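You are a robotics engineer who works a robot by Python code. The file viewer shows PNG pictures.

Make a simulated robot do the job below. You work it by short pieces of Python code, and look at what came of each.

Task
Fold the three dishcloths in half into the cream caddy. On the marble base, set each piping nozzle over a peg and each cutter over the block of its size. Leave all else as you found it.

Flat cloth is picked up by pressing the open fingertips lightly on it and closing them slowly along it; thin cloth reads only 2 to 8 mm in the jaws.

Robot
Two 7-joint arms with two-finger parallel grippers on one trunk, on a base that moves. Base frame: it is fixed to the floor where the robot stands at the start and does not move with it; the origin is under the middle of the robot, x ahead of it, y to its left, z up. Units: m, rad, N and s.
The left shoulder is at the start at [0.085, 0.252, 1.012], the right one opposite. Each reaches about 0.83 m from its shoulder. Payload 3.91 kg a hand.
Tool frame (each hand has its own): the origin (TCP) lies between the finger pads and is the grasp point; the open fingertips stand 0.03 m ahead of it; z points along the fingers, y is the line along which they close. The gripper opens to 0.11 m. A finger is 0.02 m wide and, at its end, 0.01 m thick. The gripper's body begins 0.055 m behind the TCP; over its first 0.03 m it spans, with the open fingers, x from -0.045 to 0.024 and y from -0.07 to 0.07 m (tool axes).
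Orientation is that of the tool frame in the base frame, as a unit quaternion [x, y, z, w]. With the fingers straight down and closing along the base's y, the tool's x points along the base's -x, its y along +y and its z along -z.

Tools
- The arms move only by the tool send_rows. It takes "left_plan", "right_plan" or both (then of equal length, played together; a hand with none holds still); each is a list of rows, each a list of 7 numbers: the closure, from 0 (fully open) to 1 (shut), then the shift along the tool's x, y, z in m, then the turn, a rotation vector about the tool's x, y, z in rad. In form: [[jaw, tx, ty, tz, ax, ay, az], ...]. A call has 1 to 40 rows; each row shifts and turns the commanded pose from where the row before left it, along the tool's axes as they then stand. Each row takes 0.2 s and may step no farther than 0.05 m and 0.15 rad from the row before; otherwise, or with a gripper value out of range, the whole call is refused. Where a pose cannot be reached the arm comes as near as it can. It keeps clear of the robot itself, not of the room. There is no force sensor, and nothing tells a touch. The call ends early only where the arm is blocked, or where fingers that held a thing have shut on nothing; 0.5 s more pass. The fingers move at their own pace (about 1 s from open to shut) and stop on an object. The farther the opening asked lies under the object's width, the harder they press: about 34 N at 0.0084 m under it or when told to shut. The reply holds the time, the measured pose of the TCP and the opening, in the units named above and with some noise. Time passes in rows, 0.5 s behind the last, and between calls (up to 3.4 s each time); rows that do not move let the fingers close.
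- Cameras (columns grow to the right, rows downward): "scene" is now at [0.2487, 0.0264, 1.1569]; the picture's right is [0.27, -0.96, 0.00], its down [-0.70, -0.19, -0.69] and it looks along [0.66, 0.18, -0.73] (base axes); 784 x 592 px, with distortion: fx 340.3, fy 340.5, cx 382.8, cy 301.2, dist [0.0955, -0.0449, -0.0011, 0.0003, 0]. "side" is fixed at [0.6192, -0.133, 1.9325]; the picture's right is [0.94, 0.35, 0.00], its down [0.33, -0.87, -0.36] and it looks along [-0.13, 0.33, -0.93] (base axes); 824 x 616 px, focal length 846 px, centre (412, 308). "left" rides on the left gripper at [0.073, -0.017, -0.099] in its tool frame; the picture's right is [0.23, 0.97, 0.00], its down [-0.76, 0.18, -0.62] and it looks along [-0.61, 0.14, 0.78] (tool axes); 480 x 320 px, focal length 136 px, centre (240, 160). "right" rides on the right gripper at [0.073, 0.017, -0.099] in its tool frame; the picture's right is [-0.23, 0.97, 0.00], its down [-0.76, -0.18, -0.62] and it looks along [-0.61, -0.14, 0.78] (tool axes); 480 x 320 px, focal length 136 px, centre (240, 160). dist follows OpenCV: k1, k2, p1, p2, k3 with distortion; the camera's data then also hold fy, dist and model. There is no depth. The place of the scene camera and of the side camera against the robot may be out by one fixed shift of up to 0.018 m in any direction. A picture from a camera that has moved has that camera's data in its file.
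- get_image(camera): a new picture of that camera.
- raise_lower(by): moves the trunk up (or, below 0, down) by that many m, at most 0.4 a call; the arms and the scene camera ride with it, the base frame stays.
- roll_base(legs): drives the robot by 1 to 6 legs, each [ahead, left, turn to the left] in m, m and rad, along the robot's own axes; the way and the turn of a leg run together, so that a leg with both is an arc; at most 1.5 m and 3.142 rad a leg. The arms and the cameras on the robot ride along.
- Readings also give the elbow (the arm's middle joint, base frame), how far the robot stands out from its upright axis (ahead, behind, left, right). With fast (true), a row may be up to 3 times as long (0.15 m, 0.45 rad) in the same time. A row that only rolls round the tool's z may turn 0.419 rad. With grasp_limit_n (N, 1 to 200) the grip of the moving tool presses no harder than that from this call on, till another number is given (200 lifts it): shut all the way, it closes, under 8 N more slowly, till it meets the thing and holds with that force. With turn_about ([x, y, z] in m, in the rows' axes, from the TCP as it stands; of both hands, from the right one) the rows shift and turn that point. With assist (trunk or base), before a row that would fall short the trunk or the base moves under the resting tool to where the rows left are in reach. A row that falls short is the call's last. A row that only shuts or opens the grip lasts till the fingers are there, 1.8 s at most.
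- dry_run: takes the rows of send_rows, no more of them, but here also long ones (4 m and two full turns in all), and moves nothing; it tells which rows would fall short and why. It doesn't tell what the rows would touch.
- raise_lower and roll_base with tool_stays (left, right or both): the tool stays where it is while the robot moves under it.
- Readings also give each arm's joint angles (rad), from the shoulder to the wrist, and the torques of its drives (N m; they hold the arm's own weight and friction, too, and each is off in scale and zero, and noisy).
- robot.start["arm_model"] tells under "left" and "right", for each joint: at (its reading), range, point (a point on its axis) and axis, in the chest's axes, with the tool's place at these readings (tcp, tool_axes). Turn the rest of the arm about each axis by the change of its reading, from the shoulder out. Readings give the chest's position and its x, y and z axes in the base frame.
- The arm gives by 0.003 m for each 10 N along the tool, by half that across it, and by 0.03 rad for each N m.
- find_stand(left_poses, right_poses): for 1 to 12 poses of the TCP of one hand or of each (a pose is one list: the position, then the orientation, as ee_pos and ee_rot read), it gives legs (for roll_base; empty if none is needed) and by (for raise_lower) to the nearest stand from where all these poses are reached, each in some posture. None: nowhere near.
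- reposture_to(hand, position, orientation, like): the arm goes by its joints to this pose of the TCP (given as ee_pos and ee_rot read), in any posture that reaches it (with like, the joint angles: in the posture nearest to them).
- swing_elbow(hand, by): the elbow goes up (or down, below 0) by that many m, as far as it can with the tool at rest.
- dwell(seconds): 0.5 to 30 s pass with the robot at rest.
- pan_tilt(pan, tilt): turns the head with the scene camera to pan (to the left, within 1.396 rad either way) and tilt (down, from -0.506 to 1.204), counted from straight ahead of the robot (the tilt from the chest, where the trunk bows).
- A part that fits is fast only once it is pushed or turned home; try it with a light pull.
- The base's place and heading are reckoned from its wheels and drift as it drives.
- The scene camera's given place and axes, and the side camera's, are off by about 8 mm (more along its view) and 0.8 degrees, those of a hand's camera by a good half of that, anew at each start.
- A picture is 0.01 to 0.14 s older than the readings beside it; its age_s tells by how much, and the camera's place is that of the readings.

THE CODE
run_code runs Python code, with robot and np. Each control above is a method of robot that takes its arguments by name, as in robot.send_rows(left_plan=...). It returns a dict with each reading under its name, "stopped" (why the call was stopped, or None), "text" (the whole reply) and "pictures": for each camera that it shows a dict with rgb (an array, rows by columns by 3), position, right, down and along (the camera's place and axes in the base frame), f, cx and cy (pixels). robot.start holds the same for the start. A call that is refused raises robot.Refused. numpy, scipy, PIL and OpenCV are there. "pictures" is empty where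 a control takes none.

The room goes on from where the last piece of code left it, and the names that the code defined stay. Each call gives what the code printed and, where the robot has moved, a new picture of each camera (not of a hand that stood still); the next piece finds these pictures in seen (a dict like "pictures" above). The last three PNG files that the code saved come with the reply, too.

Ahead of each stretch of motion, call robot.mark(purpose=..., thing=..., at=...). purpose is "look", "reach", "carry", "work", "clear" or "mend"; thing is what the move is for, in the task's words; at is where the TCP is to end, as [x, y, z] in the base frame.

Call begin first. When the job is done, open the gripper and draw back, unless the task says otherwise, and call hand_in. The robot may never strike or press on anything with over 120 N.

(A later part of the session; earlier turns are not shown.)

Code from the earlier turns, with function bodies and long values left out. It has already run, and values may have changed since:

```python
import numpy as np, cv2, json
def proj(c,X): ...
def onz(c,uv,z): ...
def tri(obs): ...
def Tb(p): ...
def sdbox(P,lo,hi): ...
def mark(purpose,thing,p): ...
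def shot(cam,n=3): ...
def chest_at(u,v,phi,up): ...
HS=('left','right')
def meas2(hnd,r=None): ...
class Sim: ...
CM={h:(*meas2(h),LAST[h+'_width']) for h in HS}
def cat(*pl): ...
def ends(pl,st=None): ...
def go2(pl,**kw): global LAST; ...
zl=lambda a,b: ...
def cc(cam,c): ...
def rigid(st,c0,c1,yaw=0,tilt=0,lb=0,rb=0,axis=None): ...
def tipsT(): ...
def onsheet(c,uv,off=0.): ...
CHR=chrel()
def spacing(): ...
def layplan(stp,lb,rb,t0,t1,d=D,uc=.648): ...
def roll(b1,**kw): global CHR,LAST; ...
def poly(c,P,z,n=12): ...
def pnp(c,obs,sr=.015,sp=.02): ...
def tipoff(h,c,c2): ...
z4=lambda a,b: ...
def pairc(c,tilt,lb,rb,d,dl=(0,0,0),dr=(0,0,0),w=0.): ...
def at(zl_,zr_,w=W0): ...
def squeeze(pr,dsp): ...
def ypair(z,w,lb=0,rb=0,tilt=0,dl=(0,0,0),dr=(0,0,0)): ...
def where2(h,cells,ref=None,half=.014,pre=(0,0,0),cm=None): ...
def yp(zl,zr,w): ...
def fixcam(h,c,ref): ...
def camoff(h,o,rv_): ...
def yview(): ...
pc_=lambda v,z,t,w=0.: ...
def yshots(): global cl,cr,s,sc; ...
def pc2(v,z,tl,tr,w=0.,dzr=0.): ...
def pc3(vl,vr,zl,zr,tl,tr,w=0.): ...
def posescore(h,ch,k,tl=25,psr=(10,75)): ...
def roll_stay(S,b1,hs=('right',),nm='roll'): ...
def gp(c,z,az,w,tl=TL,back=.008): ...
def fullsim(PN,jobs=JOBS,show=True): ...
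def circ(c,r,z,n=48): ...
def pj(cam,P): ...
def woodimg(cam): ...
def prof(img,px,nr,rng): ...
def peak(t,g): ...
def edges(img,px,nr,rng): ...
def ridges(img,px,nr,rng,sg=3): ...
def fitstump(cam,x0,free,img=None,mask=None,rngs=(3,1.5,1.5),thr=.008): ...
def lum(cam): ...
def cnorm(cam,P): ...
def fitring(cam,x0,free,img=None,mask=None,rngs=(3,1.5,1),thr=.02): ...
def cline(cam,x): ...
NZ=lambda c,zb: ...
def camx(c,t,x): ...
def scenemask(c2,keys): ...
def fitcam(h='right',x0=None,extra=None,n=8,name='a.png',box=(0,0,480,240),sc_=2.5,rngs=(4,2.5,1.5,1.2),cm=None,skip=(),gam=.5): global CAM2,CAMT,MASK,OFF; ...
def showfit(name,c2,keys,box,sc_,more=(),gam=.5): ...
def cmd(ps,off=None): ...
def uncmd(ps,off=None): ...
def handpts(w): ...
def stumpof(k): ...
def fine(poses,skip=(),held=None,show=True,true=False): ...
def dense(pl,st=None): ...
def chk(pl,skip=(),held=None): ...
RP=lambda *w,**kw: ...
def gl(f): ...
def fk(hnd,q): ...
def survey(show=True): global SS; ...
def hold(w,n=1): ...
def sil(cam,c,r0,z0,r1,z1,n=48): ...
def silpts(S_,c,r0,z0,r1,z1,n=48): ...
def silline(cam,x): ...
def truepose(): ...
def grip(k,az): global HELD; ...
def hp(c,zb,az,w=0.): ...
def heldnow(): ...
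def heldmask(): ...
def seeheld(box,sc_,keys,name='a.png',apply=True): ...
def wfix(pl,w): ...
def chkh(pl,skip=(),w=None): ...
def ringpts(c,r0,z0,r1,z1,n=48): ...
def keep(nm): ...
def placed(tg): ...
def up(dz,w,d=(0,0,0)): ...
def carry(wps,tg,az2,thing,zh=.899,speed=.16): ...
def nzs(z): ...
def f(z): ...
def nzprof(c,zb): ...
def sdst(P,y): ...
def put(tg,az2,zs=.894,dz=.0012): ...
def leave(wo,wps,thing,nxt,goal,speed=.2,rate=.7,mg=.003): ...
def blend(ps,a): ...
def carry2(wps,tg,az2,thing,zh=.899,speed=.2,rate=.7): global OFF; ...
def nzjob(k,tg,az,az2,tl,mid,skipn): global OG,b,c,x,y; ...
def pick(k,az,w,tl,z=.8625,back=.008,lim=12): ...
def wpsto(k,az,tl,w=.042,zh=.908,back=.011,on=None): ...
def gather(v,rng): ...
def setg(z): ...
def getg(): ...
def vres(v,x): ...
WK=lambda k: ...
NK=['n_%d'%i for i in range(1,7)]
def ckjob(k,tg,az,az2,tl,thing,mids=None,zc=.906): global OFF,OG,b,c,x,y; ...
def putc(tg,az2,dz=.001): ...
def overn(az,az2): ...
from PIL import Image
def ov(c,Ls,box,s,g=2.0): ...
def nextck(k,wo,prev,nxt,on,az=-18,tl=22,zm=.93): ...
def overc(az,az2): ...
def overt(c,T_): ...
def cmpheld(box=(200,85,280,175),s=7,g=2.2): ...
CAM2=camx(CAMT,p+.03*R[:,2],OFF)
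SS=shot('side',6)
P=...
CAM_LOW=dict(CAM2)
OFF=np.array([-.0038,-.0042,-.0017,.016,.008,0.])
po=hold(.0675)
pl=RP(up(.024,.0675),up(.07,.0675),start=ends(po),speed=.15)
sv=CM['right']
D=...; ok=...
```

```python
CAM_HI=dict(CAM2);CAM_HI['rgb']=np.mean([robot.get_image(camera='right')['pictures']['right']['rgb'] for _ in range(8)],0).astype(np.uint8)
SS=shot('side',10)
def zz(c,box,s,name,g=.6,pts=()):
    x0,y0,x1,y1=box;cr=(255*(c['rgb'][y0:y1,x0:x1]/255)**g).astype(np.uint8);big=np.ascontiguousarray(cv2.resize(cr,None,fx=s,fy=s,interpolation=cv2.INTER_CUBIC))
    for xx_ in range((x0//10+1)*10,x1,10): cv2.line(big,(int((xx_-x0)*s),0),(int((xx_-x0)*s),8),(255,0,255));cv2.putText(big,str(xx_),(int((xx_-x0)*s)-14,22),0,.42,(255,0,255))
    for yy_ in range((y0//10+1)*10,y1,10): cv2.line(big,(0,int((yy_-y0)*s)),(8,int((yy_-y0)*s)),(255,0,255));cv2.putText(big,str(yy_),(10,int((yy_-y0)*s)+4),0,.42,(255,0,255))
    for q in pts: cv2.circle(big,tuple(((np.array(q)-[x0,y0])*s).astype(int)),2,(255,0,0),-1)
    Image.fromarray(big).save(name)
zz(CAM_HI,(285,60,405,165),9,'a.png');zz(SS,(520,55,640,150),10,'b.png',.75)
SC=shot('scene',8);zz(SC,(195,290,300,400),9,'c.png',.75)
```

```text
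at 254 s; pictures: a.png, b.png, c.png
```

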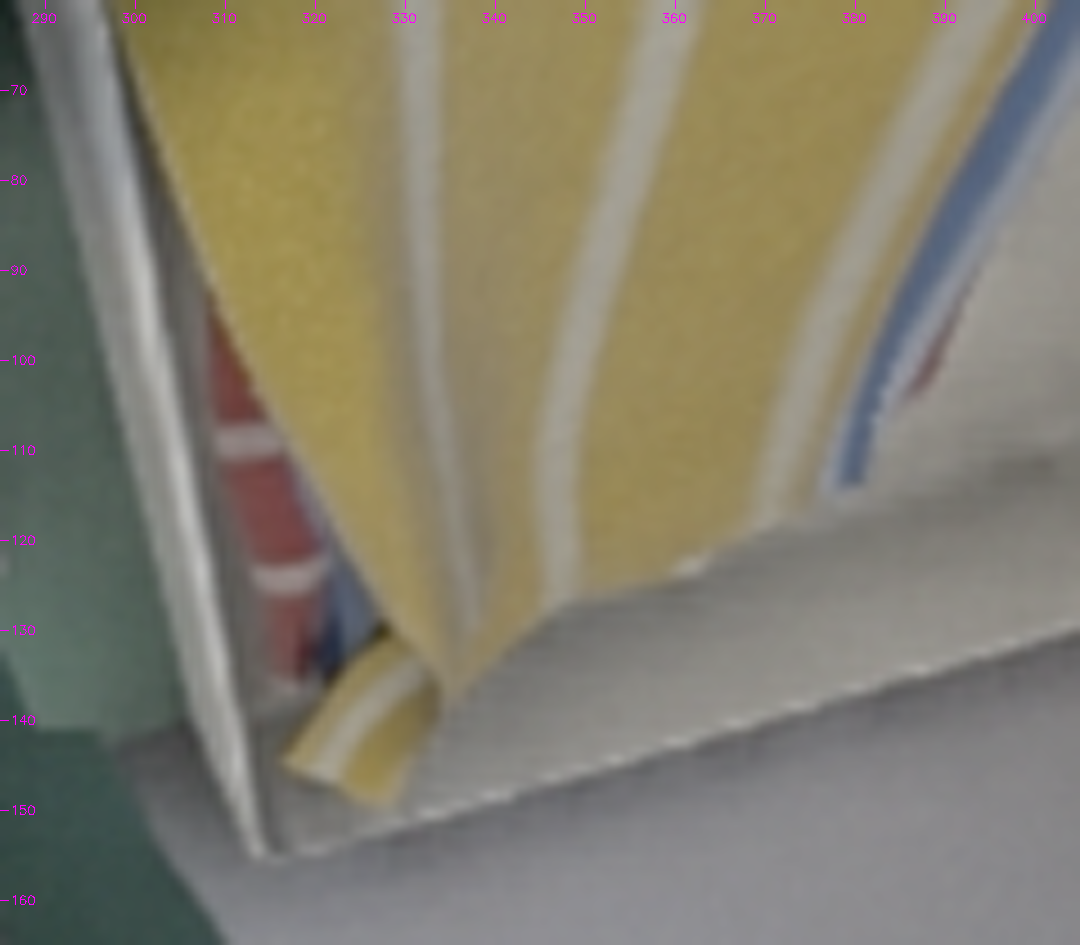

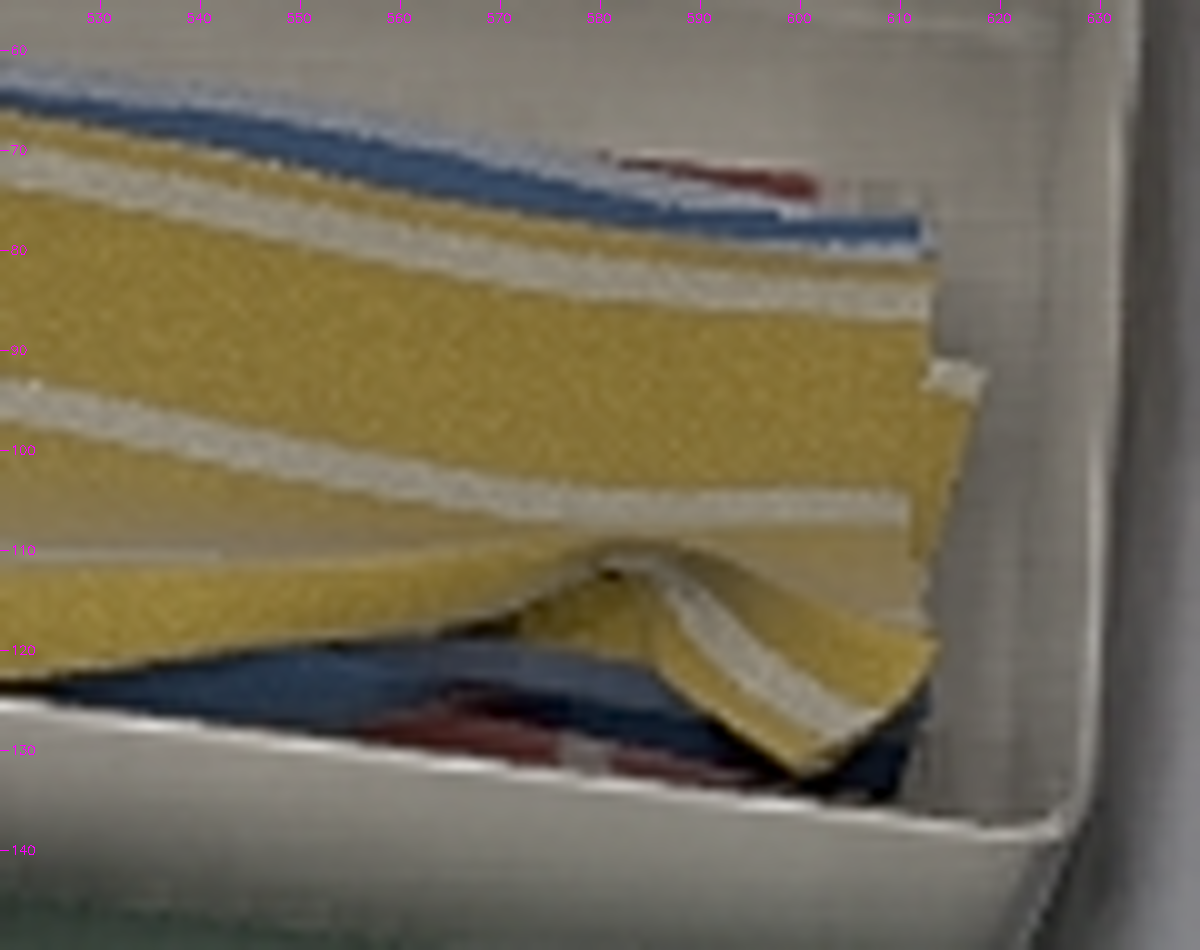

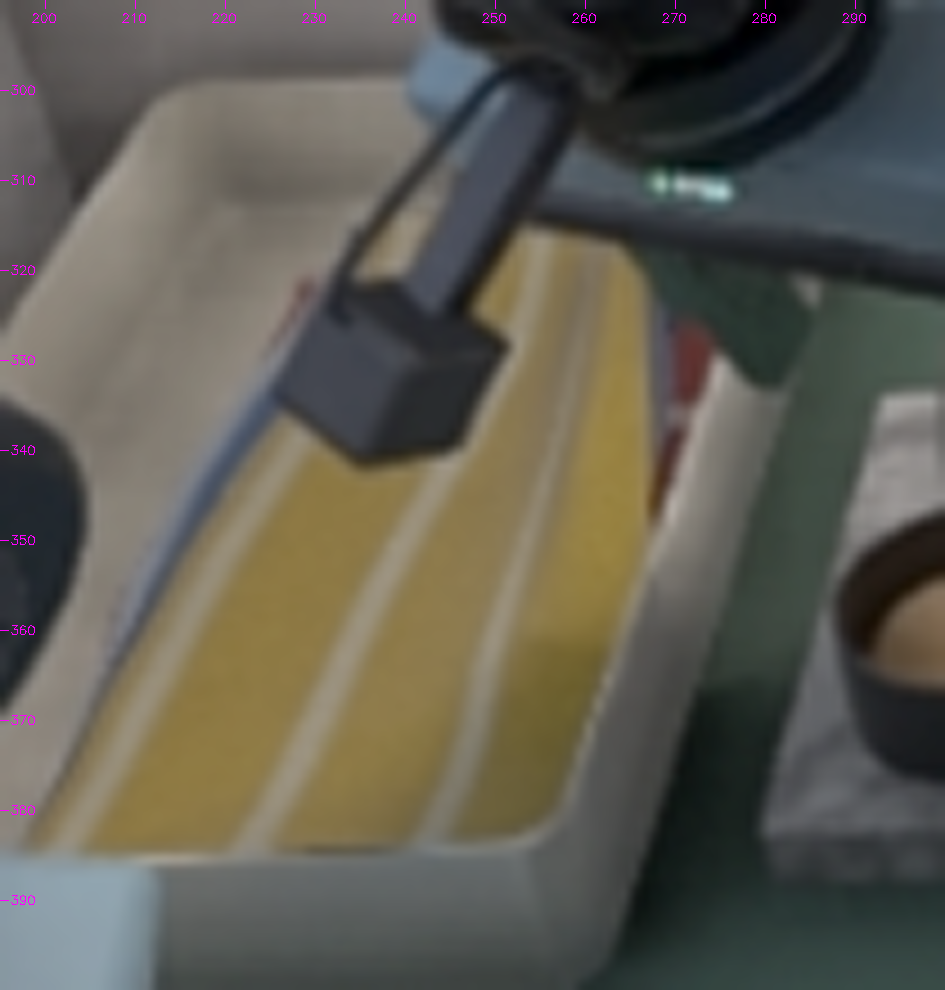

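```python
PP={'tip':((600.5,132.5),(316.5,144.7)),'s4end':((605.5,128.3),(321,146.5)),'foldend':((613.5,119.5),(328,149.5)),'ridge':((583,109.5),(335,138)),'s2end':((611,105.5),(347.5,126.5)),'s1end':((612.8,85),(370,118)),'low corner':((618.5,92.3),(362,123.5)),'notch':((585.5,121.5),(322.5,135))}
for n,(a,b_) in PP.items():
    X_,r_=tri([(SS,np.array(a)),(CAM_HI,np.array(b_))]);print(n,Tb(X_).round(3),r_)
s3H=np.array([(331.5,62),(331.8,72),(332,85),(332.8,100),(334.3,110),(336,120),(337.5,129)])
s2H=np.array([(360,60),(356,72),(352,85),(348.5,100),(346.8,110),(346.8,120),(347.5,126.5)])
edH=np.array([(298.5,63),(303,78),(309,93),(315,106),(321,118),(327,127),(333,135)])
def onc(uv,poly):
    zs=np.arange(.85,.92,.0005);best=None
    for z in zs:
        Pq=onz(SS,uv,z);q=proj(CAM_HI,Pq)
        if poly[0,1]-8<q[1]<poly[-1,1]+2:
            e=abs(q[0]-np.interp(q[1],poly[:,1],poly[:,0]))
            if best is None or e<best[0]: best=(round(e,1),Tb(Pq).round(3))
    return best
for uv in[(522,110.7),(535,110.7),(548,110.8),(558,110.6)]: print('s3',onc(uv,s3H))
for uv in[(522,95),(540,98.5),(560,103),(580,105.7),(600,105.5)]: print('s2',onc(uv,s2H))
for uv in[(522,124),(535,122),(550,119.8),(565,117.5),(575,114.5)]: print('edge',onc(uv,edH))
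```

```text
tip [0.756 0.446 0.889] [array([-0.2,  0.6]), array([0.4, 0.1])]
s4end [0.763 0.452 0.892] [array([-0. ,  0.2]), array([0.1, 0. ])]
foldend [0.772 0.463 0.899] [array([-0.2,  0.6]), array([0.4, 0.1])]
ridge [0.727 0.472 0.903] [array([ 0., -0.]), array([-0.1, -0. ])]
s2end [0.773 0.513 0.861] [array([-0.2,  1. ]), array([0.8, 0.1])]
s1end [0.774 0.552 0.859] [array([-0.2,  1.1]), array([0.9, 0.1])]
low corner [0.783 0.54  0.859] [array([-0.2,  0.9]), array([0.7, 0.1])]
notch [0.734 0.46  0.887] [array([-0.7,  1.9]), array([1.5, 0.4])]
s3 (np.float64(0.1), array([0.643, 0.476, 0.875]))
s3 (np.float64(0.1), array([0.661, 0.476, 0.879]))
s3 (np.float64(0.0), array([0.68 , 0.477, 0.88 ]))
s3 (np.float64(0.0), array([0.694, 0.479, 0.882]))
s2 (np.float64(0.0), array([0.639, 0.49 , 0.893]))
s2 (np.float64(0.0), array([0.666, 0.492, 0.887]))
s2 (np.float64(0.0), array([0.697, 0.5  , 0.871]))
s2 (np.float64(0.0), array([0.727, 0.505, 0.864]))
s2 (np.float64(0.0), array([0.756, 0.507, 0.868]))
edge (np.float64(0.1), array([0.645, 0.449, 0.88 ]))
edge (np.float64(0.1), array([0.663, 0.453, 0.884]))
edge (np.float64(0.1), array([0.684, 0.458, 0.887]))
edge (np.float64(0.1), array([0.704, 0.464, 0.889]))
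edge (np.float64(0.0), array([0.718, 0.468, 0.893]))
at 254 s; pictures: none, as the robot has not moved
```

```python
OFF=np.array([-.004,-.004,-.002,.018,.006,.002])
def tp(u,v,z,w=0.,az=-18,tl=22): return cmd(gp(np.array([u,v]),z,az,w,tl,0.))
def cadgap(pl):
    g=9
    for ps in dense(pl):
        p,R,w=uncmd(ps);Pp=p+handpts(w)@R.T
        for lo,hi in(([.507,.431,.8],[.797,.438,.90]),([.507,.604,.8],[.797,.611,.90]),([.507,.431,.8],[.514,.611,.90]),([.79,.431,.8],[.797,.611,.90])): g=min(g,sdbox(Pp,lo,hi).min())
    return g
pa=RP(tp(.66,.44,.948,.02),tp(.722,.497,.925),tp(.736,.503,.897),speed=.18)
ps_=RP(tp(.736,.494,.885),tp(.736,.478,.880),tp(.738,.463,.875),start=ends(pa),speed=.04)
ok,D=chk(cat(pa,ps_));print(ok,'caddy walls',round(cadgap(cat(pa,ps_)),4))
for nm,uv in(('rim -v inner',(560,129.7)),('rim -v inner',(600,135)),('rim +u',(629.5,110))): print(nm,Tb(onz(SS,uv,.899)).round(4))
```

```text
15 rows; arm 0.090 hand 0.065 chest 0.042 gap 0.054 lim 0.09(j4) err 0.077 q [ 1.65  0.29 -1.38  0.22 -2.17  1.27 -1.9 ] E [0.388 0.27  1.152]
   gaps mm {'caddy': -28.9, 'table': 20.6, 'n_5': 46.3, 'c_bk': 52.1, 'wall': 52.4}
right hand would fall short: row 5, 6, 7, 8 (row 5: the arm is stretched; short by 0.012 m and 0.0 rad; the last pose is in reach with the trunk moved by -0.15 m; with assist the robot looks for a place from which the rows are in reach)
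False caddy walls 0.0096
rim -v inner [0.6979 0.4357 0.899 ]
rim -v inner [0.7545 0.4357 0.899 ]
rim +u [0.7933 0.4838 0.899 ]
at 254 s; pictures: scene, side
```

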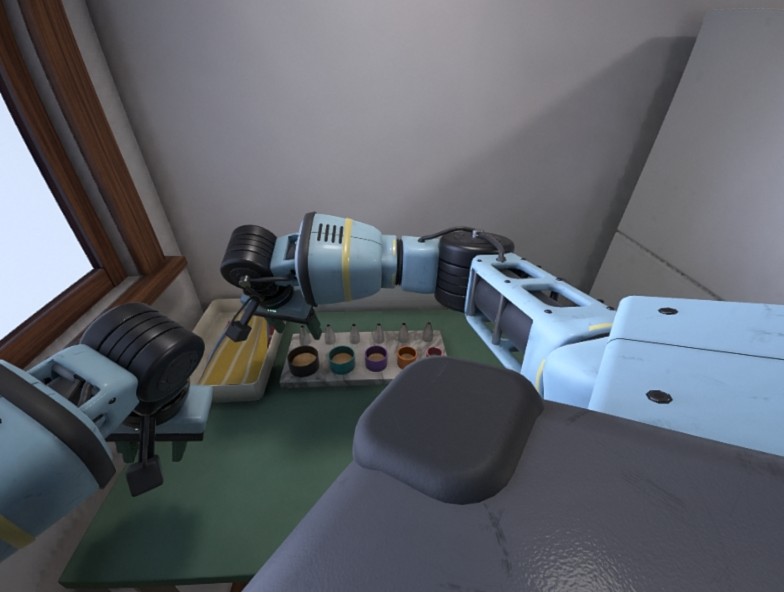

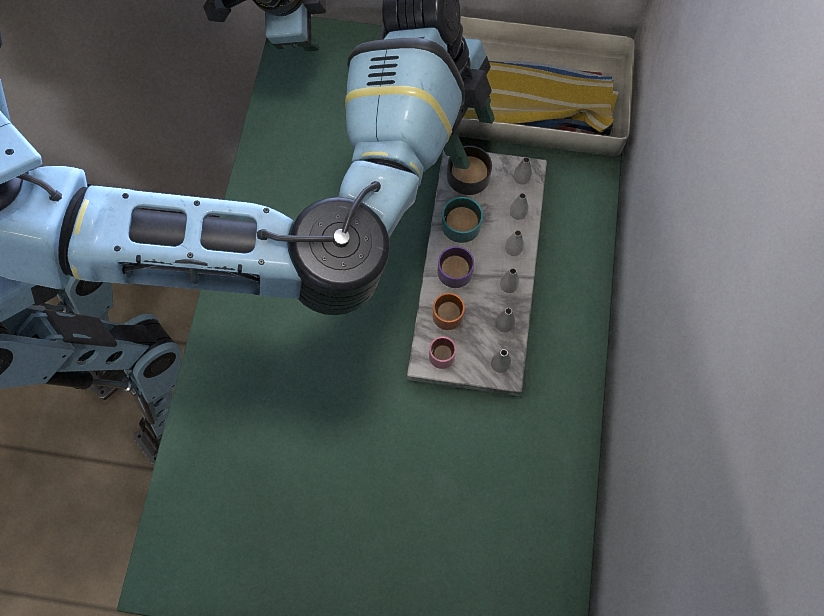

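```python
def strokeplan(az,tl,vend=.465):
    pa=RP(tp(.66,.44,.948,.02,(az-18)/2,(tl+22)/2),tp(.722,.495,.925,0,az,tl),tp(.736,.503,.897,0,az,tl),speed=.18)
    ps_=RP(tp(.736,.494,.886,0,az,tl),tp(.736,.479,.881,0,az,tl),tp(.738,vend,.876,0,az,tl),start=ends(pa),speed=.04)
    return pa,ps_
for az,tl in((0,30),(0,38),(10,32),(10,38),(20,32),(5,44)):
    pa,ps_=strokeplan(az,tl);print(az,tl);ok,D=chk(cat(pa,ps_));print('  ',ok,'caddy walls',round(cadgap(cat(pa,ps_)),4))
```

```text
0 30
   15 rows; arm 0.083 hand 0.060 chest 0.042 gap 0.053 lim 0.09(j4) err 0.040 q [ 1.61  0.3  -1.41  0.23 -2.18  1.04 -2.15] E [0.388 0.264 1.139]
   gaps mm {'caddy': -29.2, 'table': 20.2, 'n_5': 37.0, 'c_bk': 51.9, 'c_te': 57.1}
right hand would fall short: row 6, 7, 8 (row 6: the arm is stretched; short by 0.011 m and 0.017 rad; the last pose is in reach with the trunk moved by -0.05 m; with assist the robot looks for a place from which the rows are in reach)
   False caddy walls 0.0102
0 38
   15 rows; arm 0.069 hand 0.053 chest 0.039 gap 0.046 lim 0.09(j4) err 0.024 q [ 1.59  0.23 -1.46  0.12 -2.26  0.91 -2.08] E [0.372 0.28  1.131]
   gaps mm {'caddy': -30.5, 'table': 19.0, 'n_5': 27.9, 'c_bk': 51.6, 'c_te': 57.1}
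right hand would fall short: row 7, 8 (row 7: the arm is stretched; short by 0.019 m and 0.017 rad; the last pose is in reach with the trunk moved by -0.1 m; with assist the robot looks for a place from which the rows are in reach)
   False caddy walls 0.0097
10 32
   15 rows; arm 0.090 hand 0.059 chest 0.046 gap 0.066 lim 0.12(j4) err 0.022 q [ 1.6   0.29 -1.39  0.15 -2.12  0.91 -2.38] E [0.386 0.267 1.138]
   gaps mm {'caddy': -29.6, 'table': 19.9, 'n_5': 37.2, 'c_bk': 51.9, 'c_te': 57.1}
right hand would fall short: row 7, 8 (row 7: the arm is stretched; short by 0.017 m and 0.017 rad; the last pose is in reach with the trunk moved by -0.1 m; with assist the robot looks for a place from which the rows are in reach)
   False caddy walls 0.0055
10 38
   15 rows; arm 0.082 hand 0.055 chest 0.045 gap 0.066 lim 0.12(j4) err 0.009 q [ 1.56  0.46 -1.46  0.53 -2.29  0.93 -2.08] E [0.416 0.219 1.128]
   gaps mm {'caddy': -30.5, 'table': 19.0, 'n_5': 28.6, 'c_bk': 48.5, 'marble': 56.1}
right hand would fall short: row 8 (row 8: the arm is stretched; short by 0.012 m and 0.0 rad; another posture of the arm reaches the last pose; with assist the robot looks for a place from which the rows are in reach)
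   False caddy walls 0.0043
20 32
   15 rows; arm 0.103 hand 0.065 chest 0.048 gap 0.072 lim 0.09(j4) err 0.013 q [ 1.57  0.45 -1.38  0.43 -2.1   0.9  -2.46] E [0.416 0.223 1.134]
   gaps mm {'caddy': -29.6, 'table': 19.9, 'n_5': 45.1, 'c_bk': 45.4, 'wall': 56.2}
right hand would fall short: row 8 (row 8: the arm is stretched; short by 0.014 m and 0.0 rad; another posture of the arm reaches the last pose; with assist the robot looks for a place from which the rows are in reach)
   False caddy walls 0.0018
5 44
   15 rows; arm 0.069 hand 0.050 chest 0.043 gap 0.060 lim 0.15(j4) err 0.005 q [ 1.55  0.45 -1.52  0.58 -2.44  0.96 -1.83] E [0.414 0.22  1.123]
   gaps mm {'caddy': -31.3, 'table': 18.2, 'n_5': 20.0, 'c_bk': 51.5, 'marble': 52.5}
right hand would fall short: row 8 (row 8: the arm is stretched; short by 0.006 m and 0.0 rad; another posture of the arm reaches the last pose; with assist the robot looks for a place from which the rows are in reach)
   False caddy walls 0.006
at 254 s; pictures: scene, side
```

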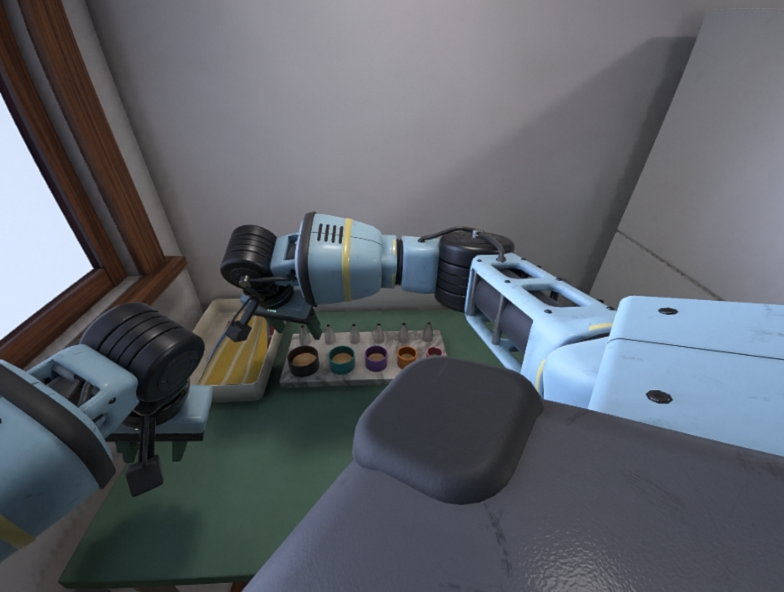

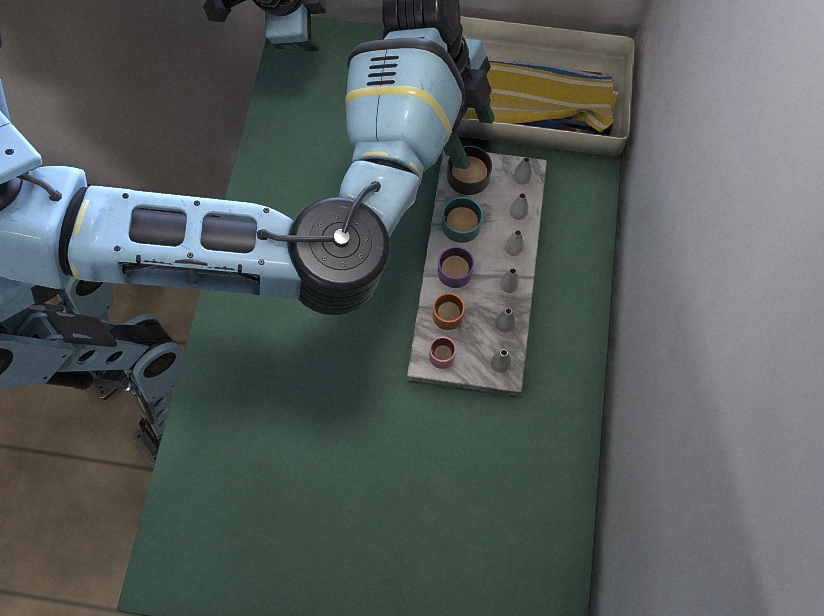

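```python
def strokeplan(az,tl,vend=.468,u=.734):
    pa=RP(tp(.655,.435,.955,.02,(az-18)/2,(tl+22)/2),tp(u-.016,.49,.928,0,az,tl),tp(u,.499,.899,0,az,tl),speed=.18)
    ps_=RP(tp(u,.493,.887,0,az,tl),tp(u,.480,.882,0,az,tl),tp(u+.002,vend,.877,0,az,tl),start=ends(pa),speed=.04)
    return pa,ps_
for az,tl in((15,42),(15,46),(20,40),(25,38),(25,42),(10,48)):
    pa,ps_=strokeplan(az,tl);print(az,tl);ok,D=chk(cat(pa,ps_));print('  ',ok,'caddy walls',round(cadgap(cat(pa,ps_)),4))
```

```text
15 42
   15 rows; arm 0.092 hand 0.066 chest 0.066 gap 0.089 lim 0.34(j6) err 0.000 q [ 1.53  0.55 -1.45  0.71 -2.4   0.9  -2.02] E [0.429 0.191 1.123]
   gaps mm {'caddy': -30.0, 'table': 19.5, 'n_5': 27.2, 'c_bk': 33.6, 'marble': 46.3}
   True caddy walls 0.0042
15 46
   15 rows; arm 0.082 hand 0.069 chest 0.070 gap 0.088 lim 0.34(j6) err 0.000 q [ 1.52  0.58 -1.49  0.79 -2.5   0.89 -1.89] E [0.432 0.182 1.12 ]
   gaps mm {'caddy': -30.6, 'table': 18.9, 'n_5': 22.5, 'c_bk': 30.0, 'marble': 35.7}
   True caddy walls 0.0027
20 40
   16 rows; arm 0.098 hand 0.071 chest 0.069 gap 0.088 lim 0.34(j6) err 0.000 q [ 1.53  0.57 -1.42  0.72 -2.32  0.87 -2.16] E [0.432 0.183 1.124]
   gaps mm {'caddy': -29.7, 'table': 19.8, 'c_bk': 26.6, 'n_5': 35.3, 'marble': 48.4}
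   True caddy walls 0.0023
25 38
   16 rows; arm 0.103 hand 0.073 chest 0.070 gap 0.088 lim 0.34(j6) err 0.000 q [ 1.53  0.59 -1.4   0.71 -2.23  0.84 -2.33] E [0.434 0.179 1.125]
   gaps mm {'caddy': -29.5, 'table': 20.0, 'c_bk': 26.7, 'n_5': 42.7, 'marble': 53.8}
   True caddy walls 0.0018
25 42
   16 rows; arm 0.093 hand 0.077 chest 0.077 gap 0.088 lim 0.34(j6) err 0.000 q [ 1.51  0.63 -1.43  0.8  -2.33  0.81 -2.2 ] E [0.439 0.166 1.122]
   gaps mm {'caddy': -30.0, 'c_bk': 15.3, 'table': 19.5, 'n_5': 37.0, 'marble': 42.4}
   True caddy walls -0.0003
10 48
   15 rows; arm 0.076 hand 0.062 chest 0.065 gap 0.089 lim 0.30(j5) err 0.000 q [ 1.52  0.53 -1.51  0.75 -2.56  0.93 -1.78] E [0.425 0.195 1.118]
   gaps mm {'caddy': -30.8, 'n_5': 17.7, 'table': 18.7, 'marble': 40.6, 'c_bk': 44.1}
   True caddy walls -0.0032
at 254 s; pictures: scene, side
```

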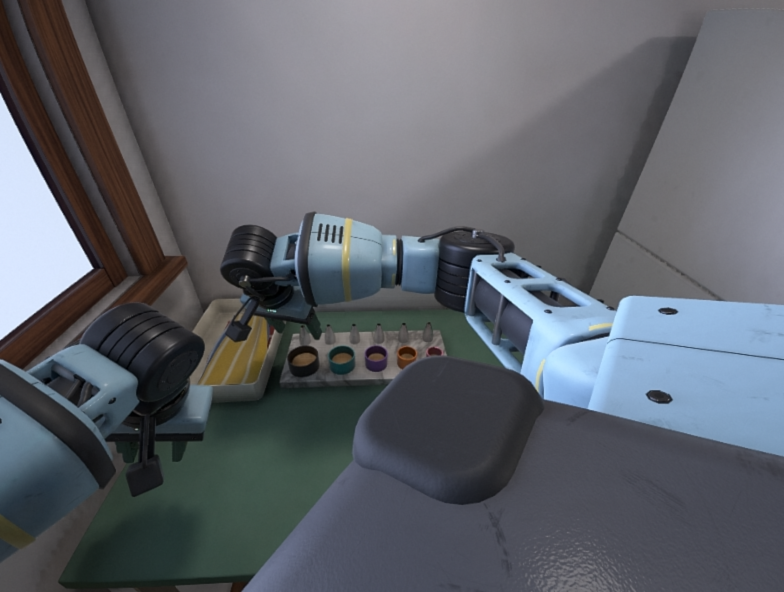

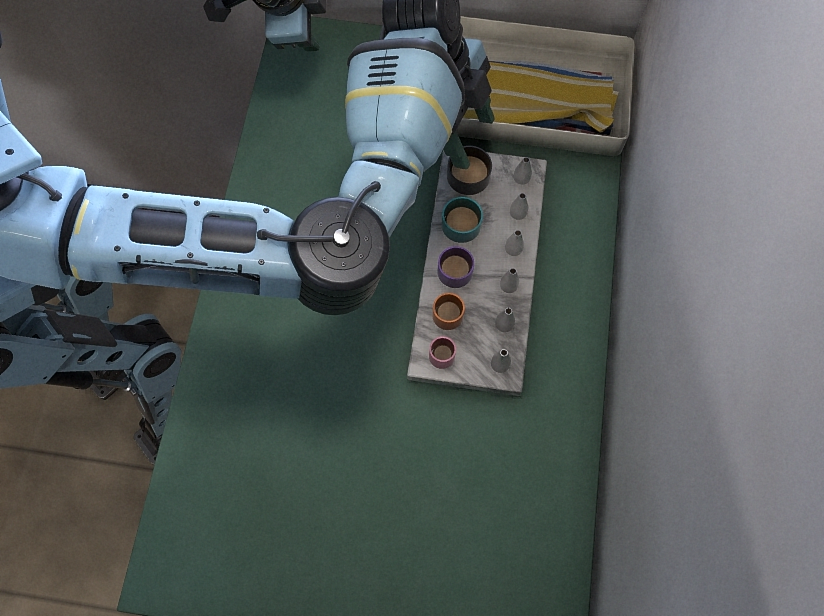

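```python
CHR0=CHR;c0=chest_at(0,0,0,.2);print(CHR[0].round(4),c0[0].round(4))
def chr_at(dz): c1=chest_at(0,0,0,.2+dz);return (CHR0[0]+c1[0]-c0[0],c1[1]@c0[1].T@CHR0[1])
try:
  for dz in(-.06,-.09,-.12):
    for az,tl in((0,30),(8,30),(5,34)):
        CHR=CHR0;S=Sim();PS={h:S.pose(h) for h in HS};lg=[]
        for t in np.linspace(0,1,7)[1:]:
            CHR=chr_at(dz*t);S.rows({h:[PS[h]] for h in HS},'');lg+=S.last
        if (az,tl)==(0,30): S.log=lg;S.rep('trunk %.2f'%dz)
        pa,ps_=strokeplan(az,tl,.464,.736);S.rows(cat(pa,ps_),'');Q=np.array([a['right']['q'] for a in S.last])
        print('  ',dz,az,tl,'err %.3f minj4 %.2f arm %.3f chest %.3f gap %.3f minz elbow %.3f'%(max(a['err'] for a in S.last),Q[:,3].min(),min(a['right']['ce'] for a in S.last),min(a['right']['cs'] for a in S.last),min(a['gap'] for a in S.last),min(a['right']['E'][2] for a in S.last)),'cad',round(cadgap(cat(pa,ps_)),4),Q[-1].round(2))
finally: CHR=CHR0
```

```text
[0.0164 0.0026 1.2233] [0.014  0.     1.2237]
trunk -0.06: gap 0.082 body 0.133 err 0.000
   l arm 0.024 hand 0.066 chest -0.012 lim 0.15(j2) minz 0.987 | p [0.335 0.506 0.987] E [0.04 0.57 1.12] q [ 1.9  -0.24 -1.38  1.23  1.01 -1.8   0.62]
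   r arm 0.157 hand 0.167 chest 0.112 lim 0.13(j6) minz 0.984 | p [0.577 0.366 0.984] E [0.48 0.09 1.11] q [ 1.78  0.95 -1.22  1.67 -2.08  1.87 -1.34]
   -0.06 0 30 err 0.001 minj4 0.15 arm 0.063 chest 0.045 gap 0.060 minz elbow 1.094 cad 0.0094 [ 1.81  0.52 -1.33  0.65 -2.27  1.26 -2.03]
   -0.06 8 30 err 0.000 minj4 0.50 arm 0.077 chest 0.066 gap 0.090 minz elbow 1.091 cad 0.0061 [ 1.79  0.59 -1.31  0.76 -2.24  1.23 -2.14]
   -0.06 5 34 err 0.000 minj4 0.61 arm 0.071 chest 0.069 gap 0.090 minz elbow 1.088 cad 0.0067 [ 1.78  0.6  -1.35  0.83 -2.32  1.23 -2.01]
trunk -0.09: gap 0.082 body 0.124 err 0.000
   l arm 0.006 hand 0.066 chest -0.012 lim 0.14(j6) minz 0.987 | p [0.335 0.506 0.987] E [0.04 0.58 1.1 ] q [ 1.99 -0.25 -1.33  1.25  1.03 -1.86  0.63]
   r arm 0.133 hand 0.167 chest 0.113 lim 0.06(j6) minz 0.984 | p [0.577 0.366 0.984] E [0.49 0.09 1.09] q [ 1.87  0.96 -1.17  1.7  -2.05  1.95 -1.34]
   -0.09 0 30 err 0.000 minj4 0.55 arm 0.063 chest 0.066 gap 0.090 minz elbow 1.072 cad 0.0094 [ 1.88  0.59 -1.3   0.8  -2.28  1.36 -2.  ]
   -0.09 8 30 err 0.000 minj4 0.68 arm 0.077 chest 0.075 gap 0.090 minz elbow 1.069 cad 0.0061 [ 1.87  0.65 -1.29  0.89 -2.25  1.32 -2.12]
   -0.09 5 34 err 0.000 minj4 0.76 arm 0.071 chest 0.077 gap 0.090 minz elbow 1.066 cad 0.0067 [ 1.86  0.66 -1.32  0.95 -2.32  1.32 -1.99]
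trunk -0.12: gap 0.082 body 0.100 err 0.000
   l arm -0.009 hand 0.066 chest -0.012 lim 0.09(j6) minz 0.987 | p [0.334 0.506 0.987] E [0.05 0.58 1.08] q [ 2.08 -0.26 -1.28  1.26  1.06 -1.92  0.63]
   r arm 0.112 hand 0.167 chest 0.113 lim -0.01(j6) minz 0.984 | p [0.577 0.366 0.984] E [0.49 0.1  1.07] q [ 1.95  0.96 -1.14  1.71 -2.02  2.02 -1.36]
   -0.12 0 30 err 0.000 minj4 0.66 arm 0.063 chest 0.072 gap 0.090 minz elbow 1.052 cad 0.0094 [ 1.96  0.63 -1.28  0.88 -2.28  1.43 -2.  ]
   -0.12 8 30 err 0.000 minj4 0.77 arm 0.077 chest 0.079 gap 0.090 minz elbow 1.050 cad 0.0061 [ 1.94  0.69 -1.27  0.96 -2.25  1.39 -2.12]
   -0.12 5 34 err 0.000 minj4 0.84 arm 0.071 chest 0.081 gap 0.090 minz elbow 1.047 cad 0.0067 [ 1.93  0.7  -1.29  1.02 -2.32  1.39 -2.  ]
at 254 s; pictures: none, as the robot has not moved
```

```python
def cadgap2(pl):
    g=[9,9,9]
    for ps in dense(pl):
        p,R,w=uncmd(ps);H=handpts(w);Pp=p+H@R.T
        d=np.min([sdbox(Pp,lo,hi) for lo,hi in(([.507,.431,.8],[.797,.437,.90]),([.507,.604,.8],[.797,.611,.90]),([.507,.431,.8],[.514,.611,.90]),([.79,.431,.8],[.797,.611,.90]))],0)
        cam=H[:,0]>.03;fin=(np.abs(H[:,0])<.011)&(H[:,2]>-.054);g=np.minimum(g,[d[fin].min(),d[~fin&~cam].min(),d[cam].min()])
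    return (g*1e3).round(1)
def strokeplan(az,tl,vend=.468,u=.736):
    pa=RP(tp(.655,.435,.958,.02,(az-18)/2,(tl+22)/2),tp(u-.018,.488,.93,0,az,tl),tp(u-.002,.498,.901,0,az,tl),speed=.18)
    ps_=RP(tp(u-.001,.492,.888,0,az,tl),tp(u,.480,.883,0,az,tl),tp(u+.003,vend,.878,0,az,tl),start=ends(pa),speed=.04)
    return pa,ps_
for az,tl in((12,42),(14,41),(15,42),(17,40)):
    pa,ps_=strokeplan(az,tl);print(az,tl);ok,D=chk(cat(pa,ps_));S=Sim().rows(cat(pa,ps_),'');print('  ',ok,'fingers/body/camera to caddy',cadgap2(cat(pa,ps_)),'min j4',round(min(a['right']['q'][3] for a in S.last),2))
```

```text
12 42
   15 rows; arm 0.088 hand 0.062 chest 0.062 gap 0.089 lim 0.33(j6) err 0.000 q [ 1.54  0.51 -1.45  0.65 -2.4   0.92 -1.99] E [0.423 0.203 1.123]
   gaps mm {'caddy': -29.0, 'table': 20.5, 'n_5': 27.6, 'c_bk': 41.6, 'marble': 51.1}
   True fingers/body/camera to caddy [ 6.9 25.1 11.6] min j4 0.48
14 41
   15 rows; arm 0.093 hand 0.064 chest 0.064 gap 0.089 lim 0.34(j6) err 0.000 q [ 1.54  0.52 -1.44  0.65 -2.37  0.9  -2.05] E [0.425 0.2   1.124]
   gaps mm {'caddy': -28.9, 'table': 20.6, 'n_5': 30.5, 'c_bk': 37.9, 'marble': 51.0}
   True fingers/body/camera to caddy [ 6.  26.4 15.6] min j4 0.49
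15 42
   15 rows; arm 0.093 hand 0.066 chest 0.067 gap 0.089 lim 0.34(j6) err 0.000 q [ 1.53  0.54 -1.45  0.69 -2.39  0.89 -2.03] E [0.428 0.194 1.123]
   gaps mm {'caddy': -29.0, 'table': 20.5, 'n_5': 30.1, 'c_bk': 34.0, 'marble': 47.2}
   True fingers/body/camera to caddy [ 5.3 25.2 12.4] min j4 0.55
17 40
   15 rows; arm 0.098 hand 0.068 chest 0.066 gap 0.089 lim 0.34(j6) err 0.000 q [ 1.54  0.54 -1.43  0.67 -2.33  0.88 -2.13] E [0.428 0.194 1.125]
   gaps mm {'caddy': -28.7, 'table': 20.8, 'c_bk': 33.0, 'n_5': 34.8, 'marble': 50.9}
   True fingers/body/camera to caddy [ 4.9 27.7 17.1] min j4 0.52
at 254 s; pictures: scene, side
```

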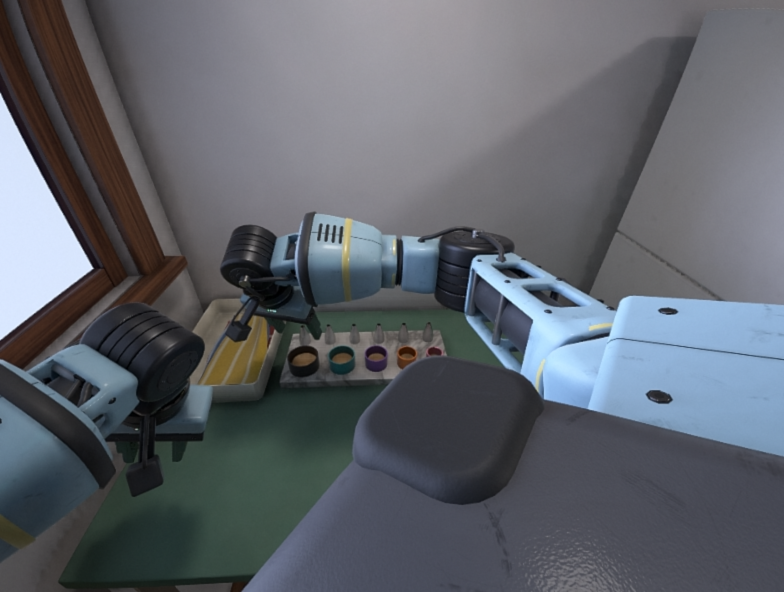

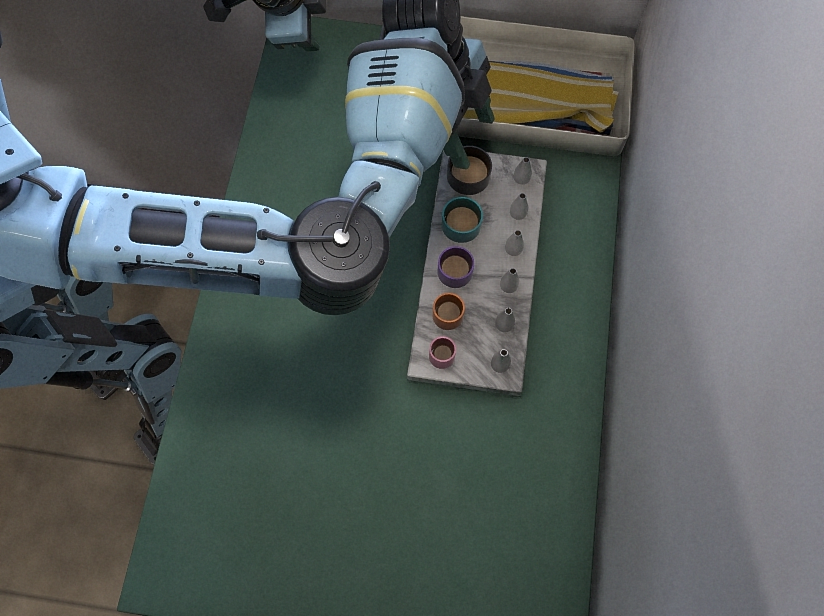

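```python
AZ,TLk=14,41;pa,ps_=strokeplan(AZ,TLk)
mark('mend','yellow dishcloth',pa['right'][-1][0]);go2(pa)
def lookcad(name='a.png'):
    global CAM2,SS
    ims=[robot.get_image(camera='right')['pictures']['right'] for _ in range(6)]
    c_=cc('right',ims[0]);c_['rgb']=np.mean([i['rgb'] for i in ims],0).astype(np.uint8);p,R=meas2('right');CAM2=camx(c_,p+.03*R[:,2],OFF)
    s=2.8;big=np.ascontiguousarray(cv2.resize((255*(c_['rgb'][:240]/255)**.6).astype(np.uint8),None,fx=s,fy=s,interpolation=cv2.INTER_CUBIC))
    for L in(np.c_[np.linspace(.65,.785,20),np.full(20,.4357),np.full(20,.899)],np.c_[np.full(20,.7933),np.linspace(.445,.6,20),np.full(20,.899)]):
        cv2.polylines(big,[(pj(CAM2,L)*s).astype(np.int32)],False,(255,0,255),1)
    for q in([.756,.446,.889],[.727,.472,.903],[.772,.463,.899],[.773,.513,.861],[.774,.552,.859]): cv2.circle(big,tuple((pj(CAM2,np.array(q))*s).astype(int).ravel()),3,(255,0,0),-1)
    Image.fromarray(big).save(name);SS=shot('side',8)
    pm,Rm,_=truepose();zz(SS,(500,30,650,165),8,'b.png',.75,pts=[pj(SS,pm+Rm@np.array([a,b_,.03])).ravel() for a in(-.01,.01) for b_ in(-.01,.01)])
lookcad()
```

```text
t 256.0 stopped None base [-0.081  0.186 51.862] chest z 1.2234
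  right p [0.7179 0.4975 0.9263] err [-0.9 -0.2  0.7] [-0.001  0.003 -0.   ] w 0.0 q [1.592, 0.412, -1.431, 0.508, -2.337, 0.916, -2.122] E [0.409 0.234 1.136]
at 256 s; pictures: scene, right, side, a.png, b.png
```

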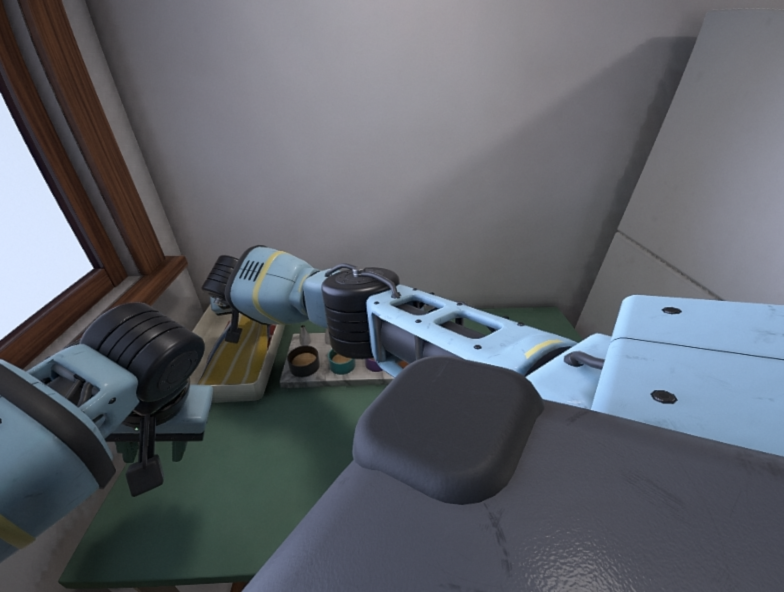

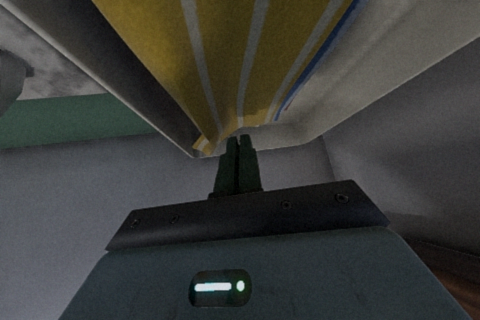

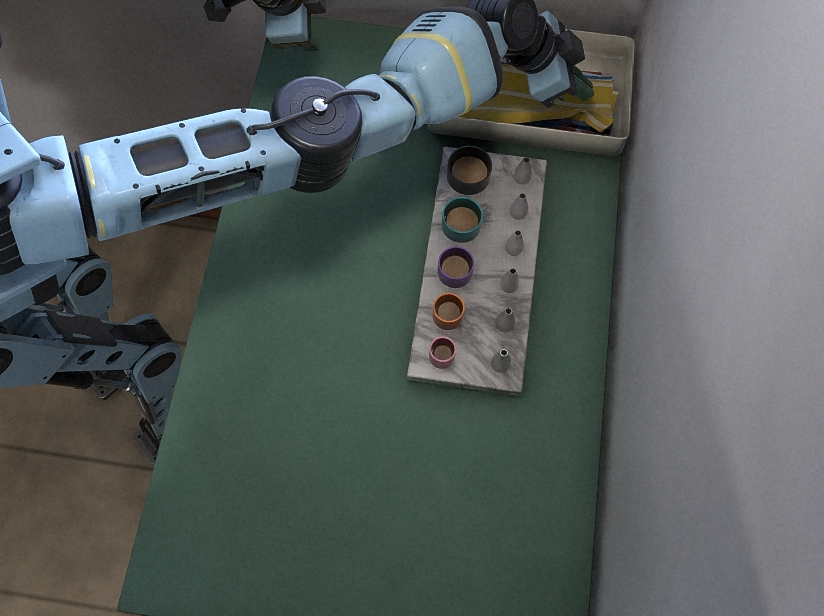

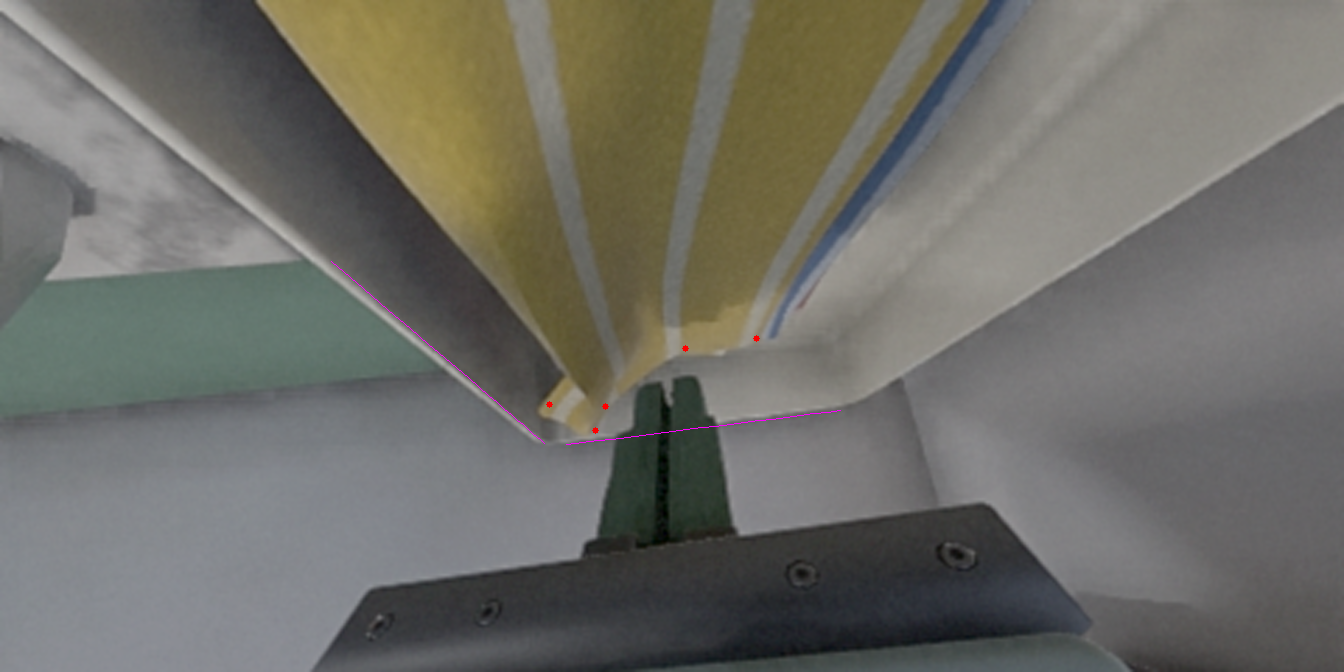

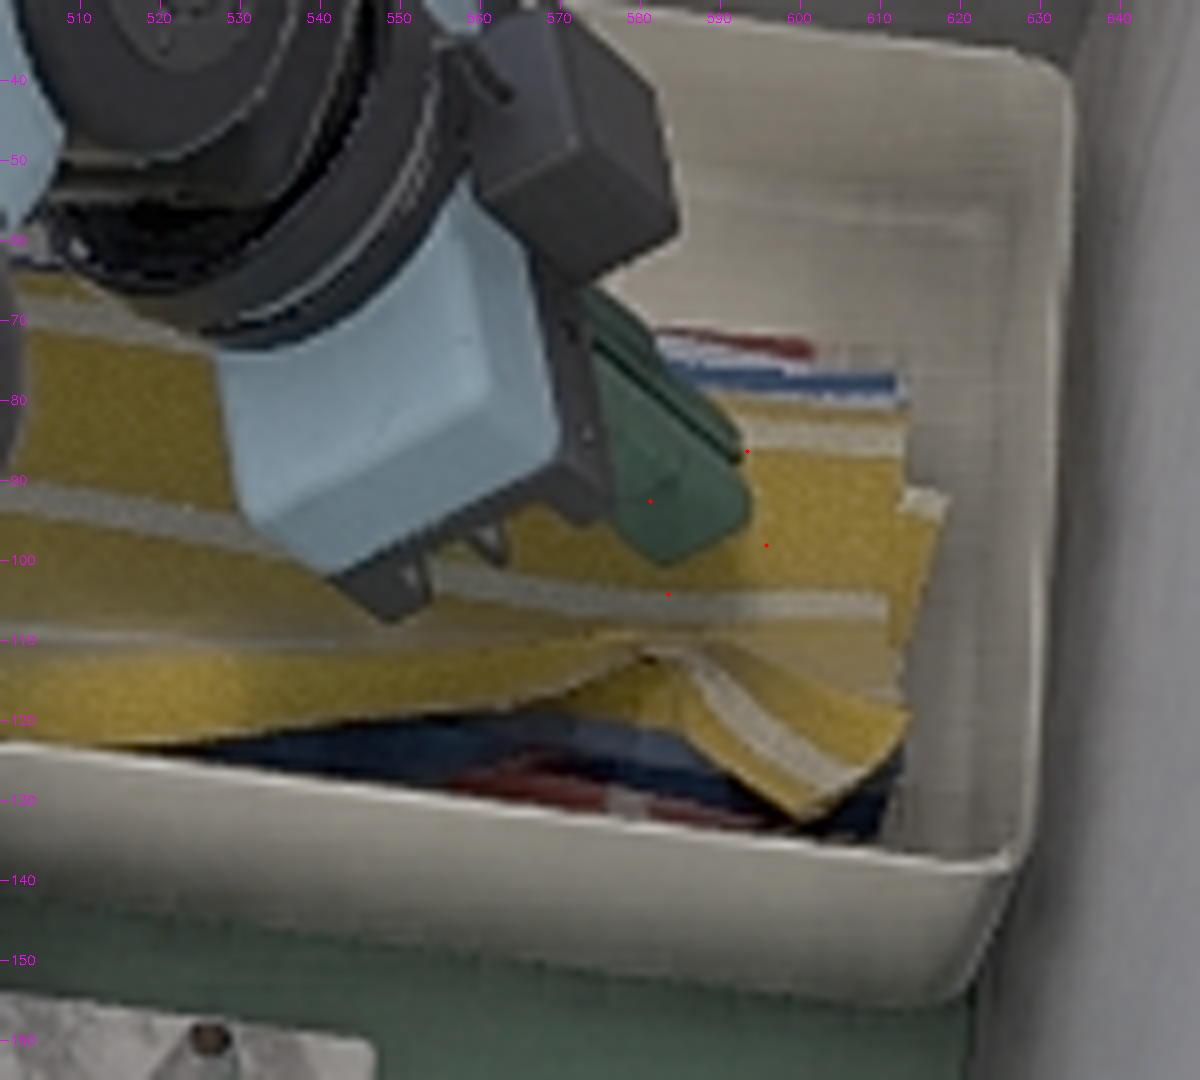

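```python
OFF=np.array([-.004,-.0018,-.001,.018,.006,.002]);u=.737
ps_=RP(tp(u-.001,.492,.888,0,AZ,TLk),tp(u,.480,.882,0,AZ,TLk),tp(u+.003,.468,.876,0,AZ,TLk),speed=.04)
ok,D=chk(ps_);g=cadgap2(ps_);print(g);assert ok and g.min()>4
mark('mend','yellow dishcloth',ps_['right'][-1][0]);go2(ps_,grasp_limit_n=20);lookcad()
```

```text
7 rows; arm 0.093 hand 0.066 chest 0.064 gap 0.107 lim 0.46(j4) err 0.000 q [ 1.54  0.52 -1.45  0.65 -2.37  0.89 -2.05] E [0.425 0.199 1.123]
   gaps mm {'caddy': -30.9, 'table': 18.6, 'n_5': 30.5, 'c_bk': 37.0, 'marble': 49.2}
[ 5.4 24.4 13.6]
t 257.8 stopped None base [-0.081  0.186 51.862] chest z 1.2234
  right p [0.7238 0.465  0.9001] err [-1.  -0.5  0.5] [-0.002  0.003  0.001] w 0.0 q [1.536, 0.524, -1.449, 0.654, -2.365, 0.899, -2.051] E [0.425 0.198 1.124]
at 258 s; pictures: scene, right, side, a.png, b.png
```

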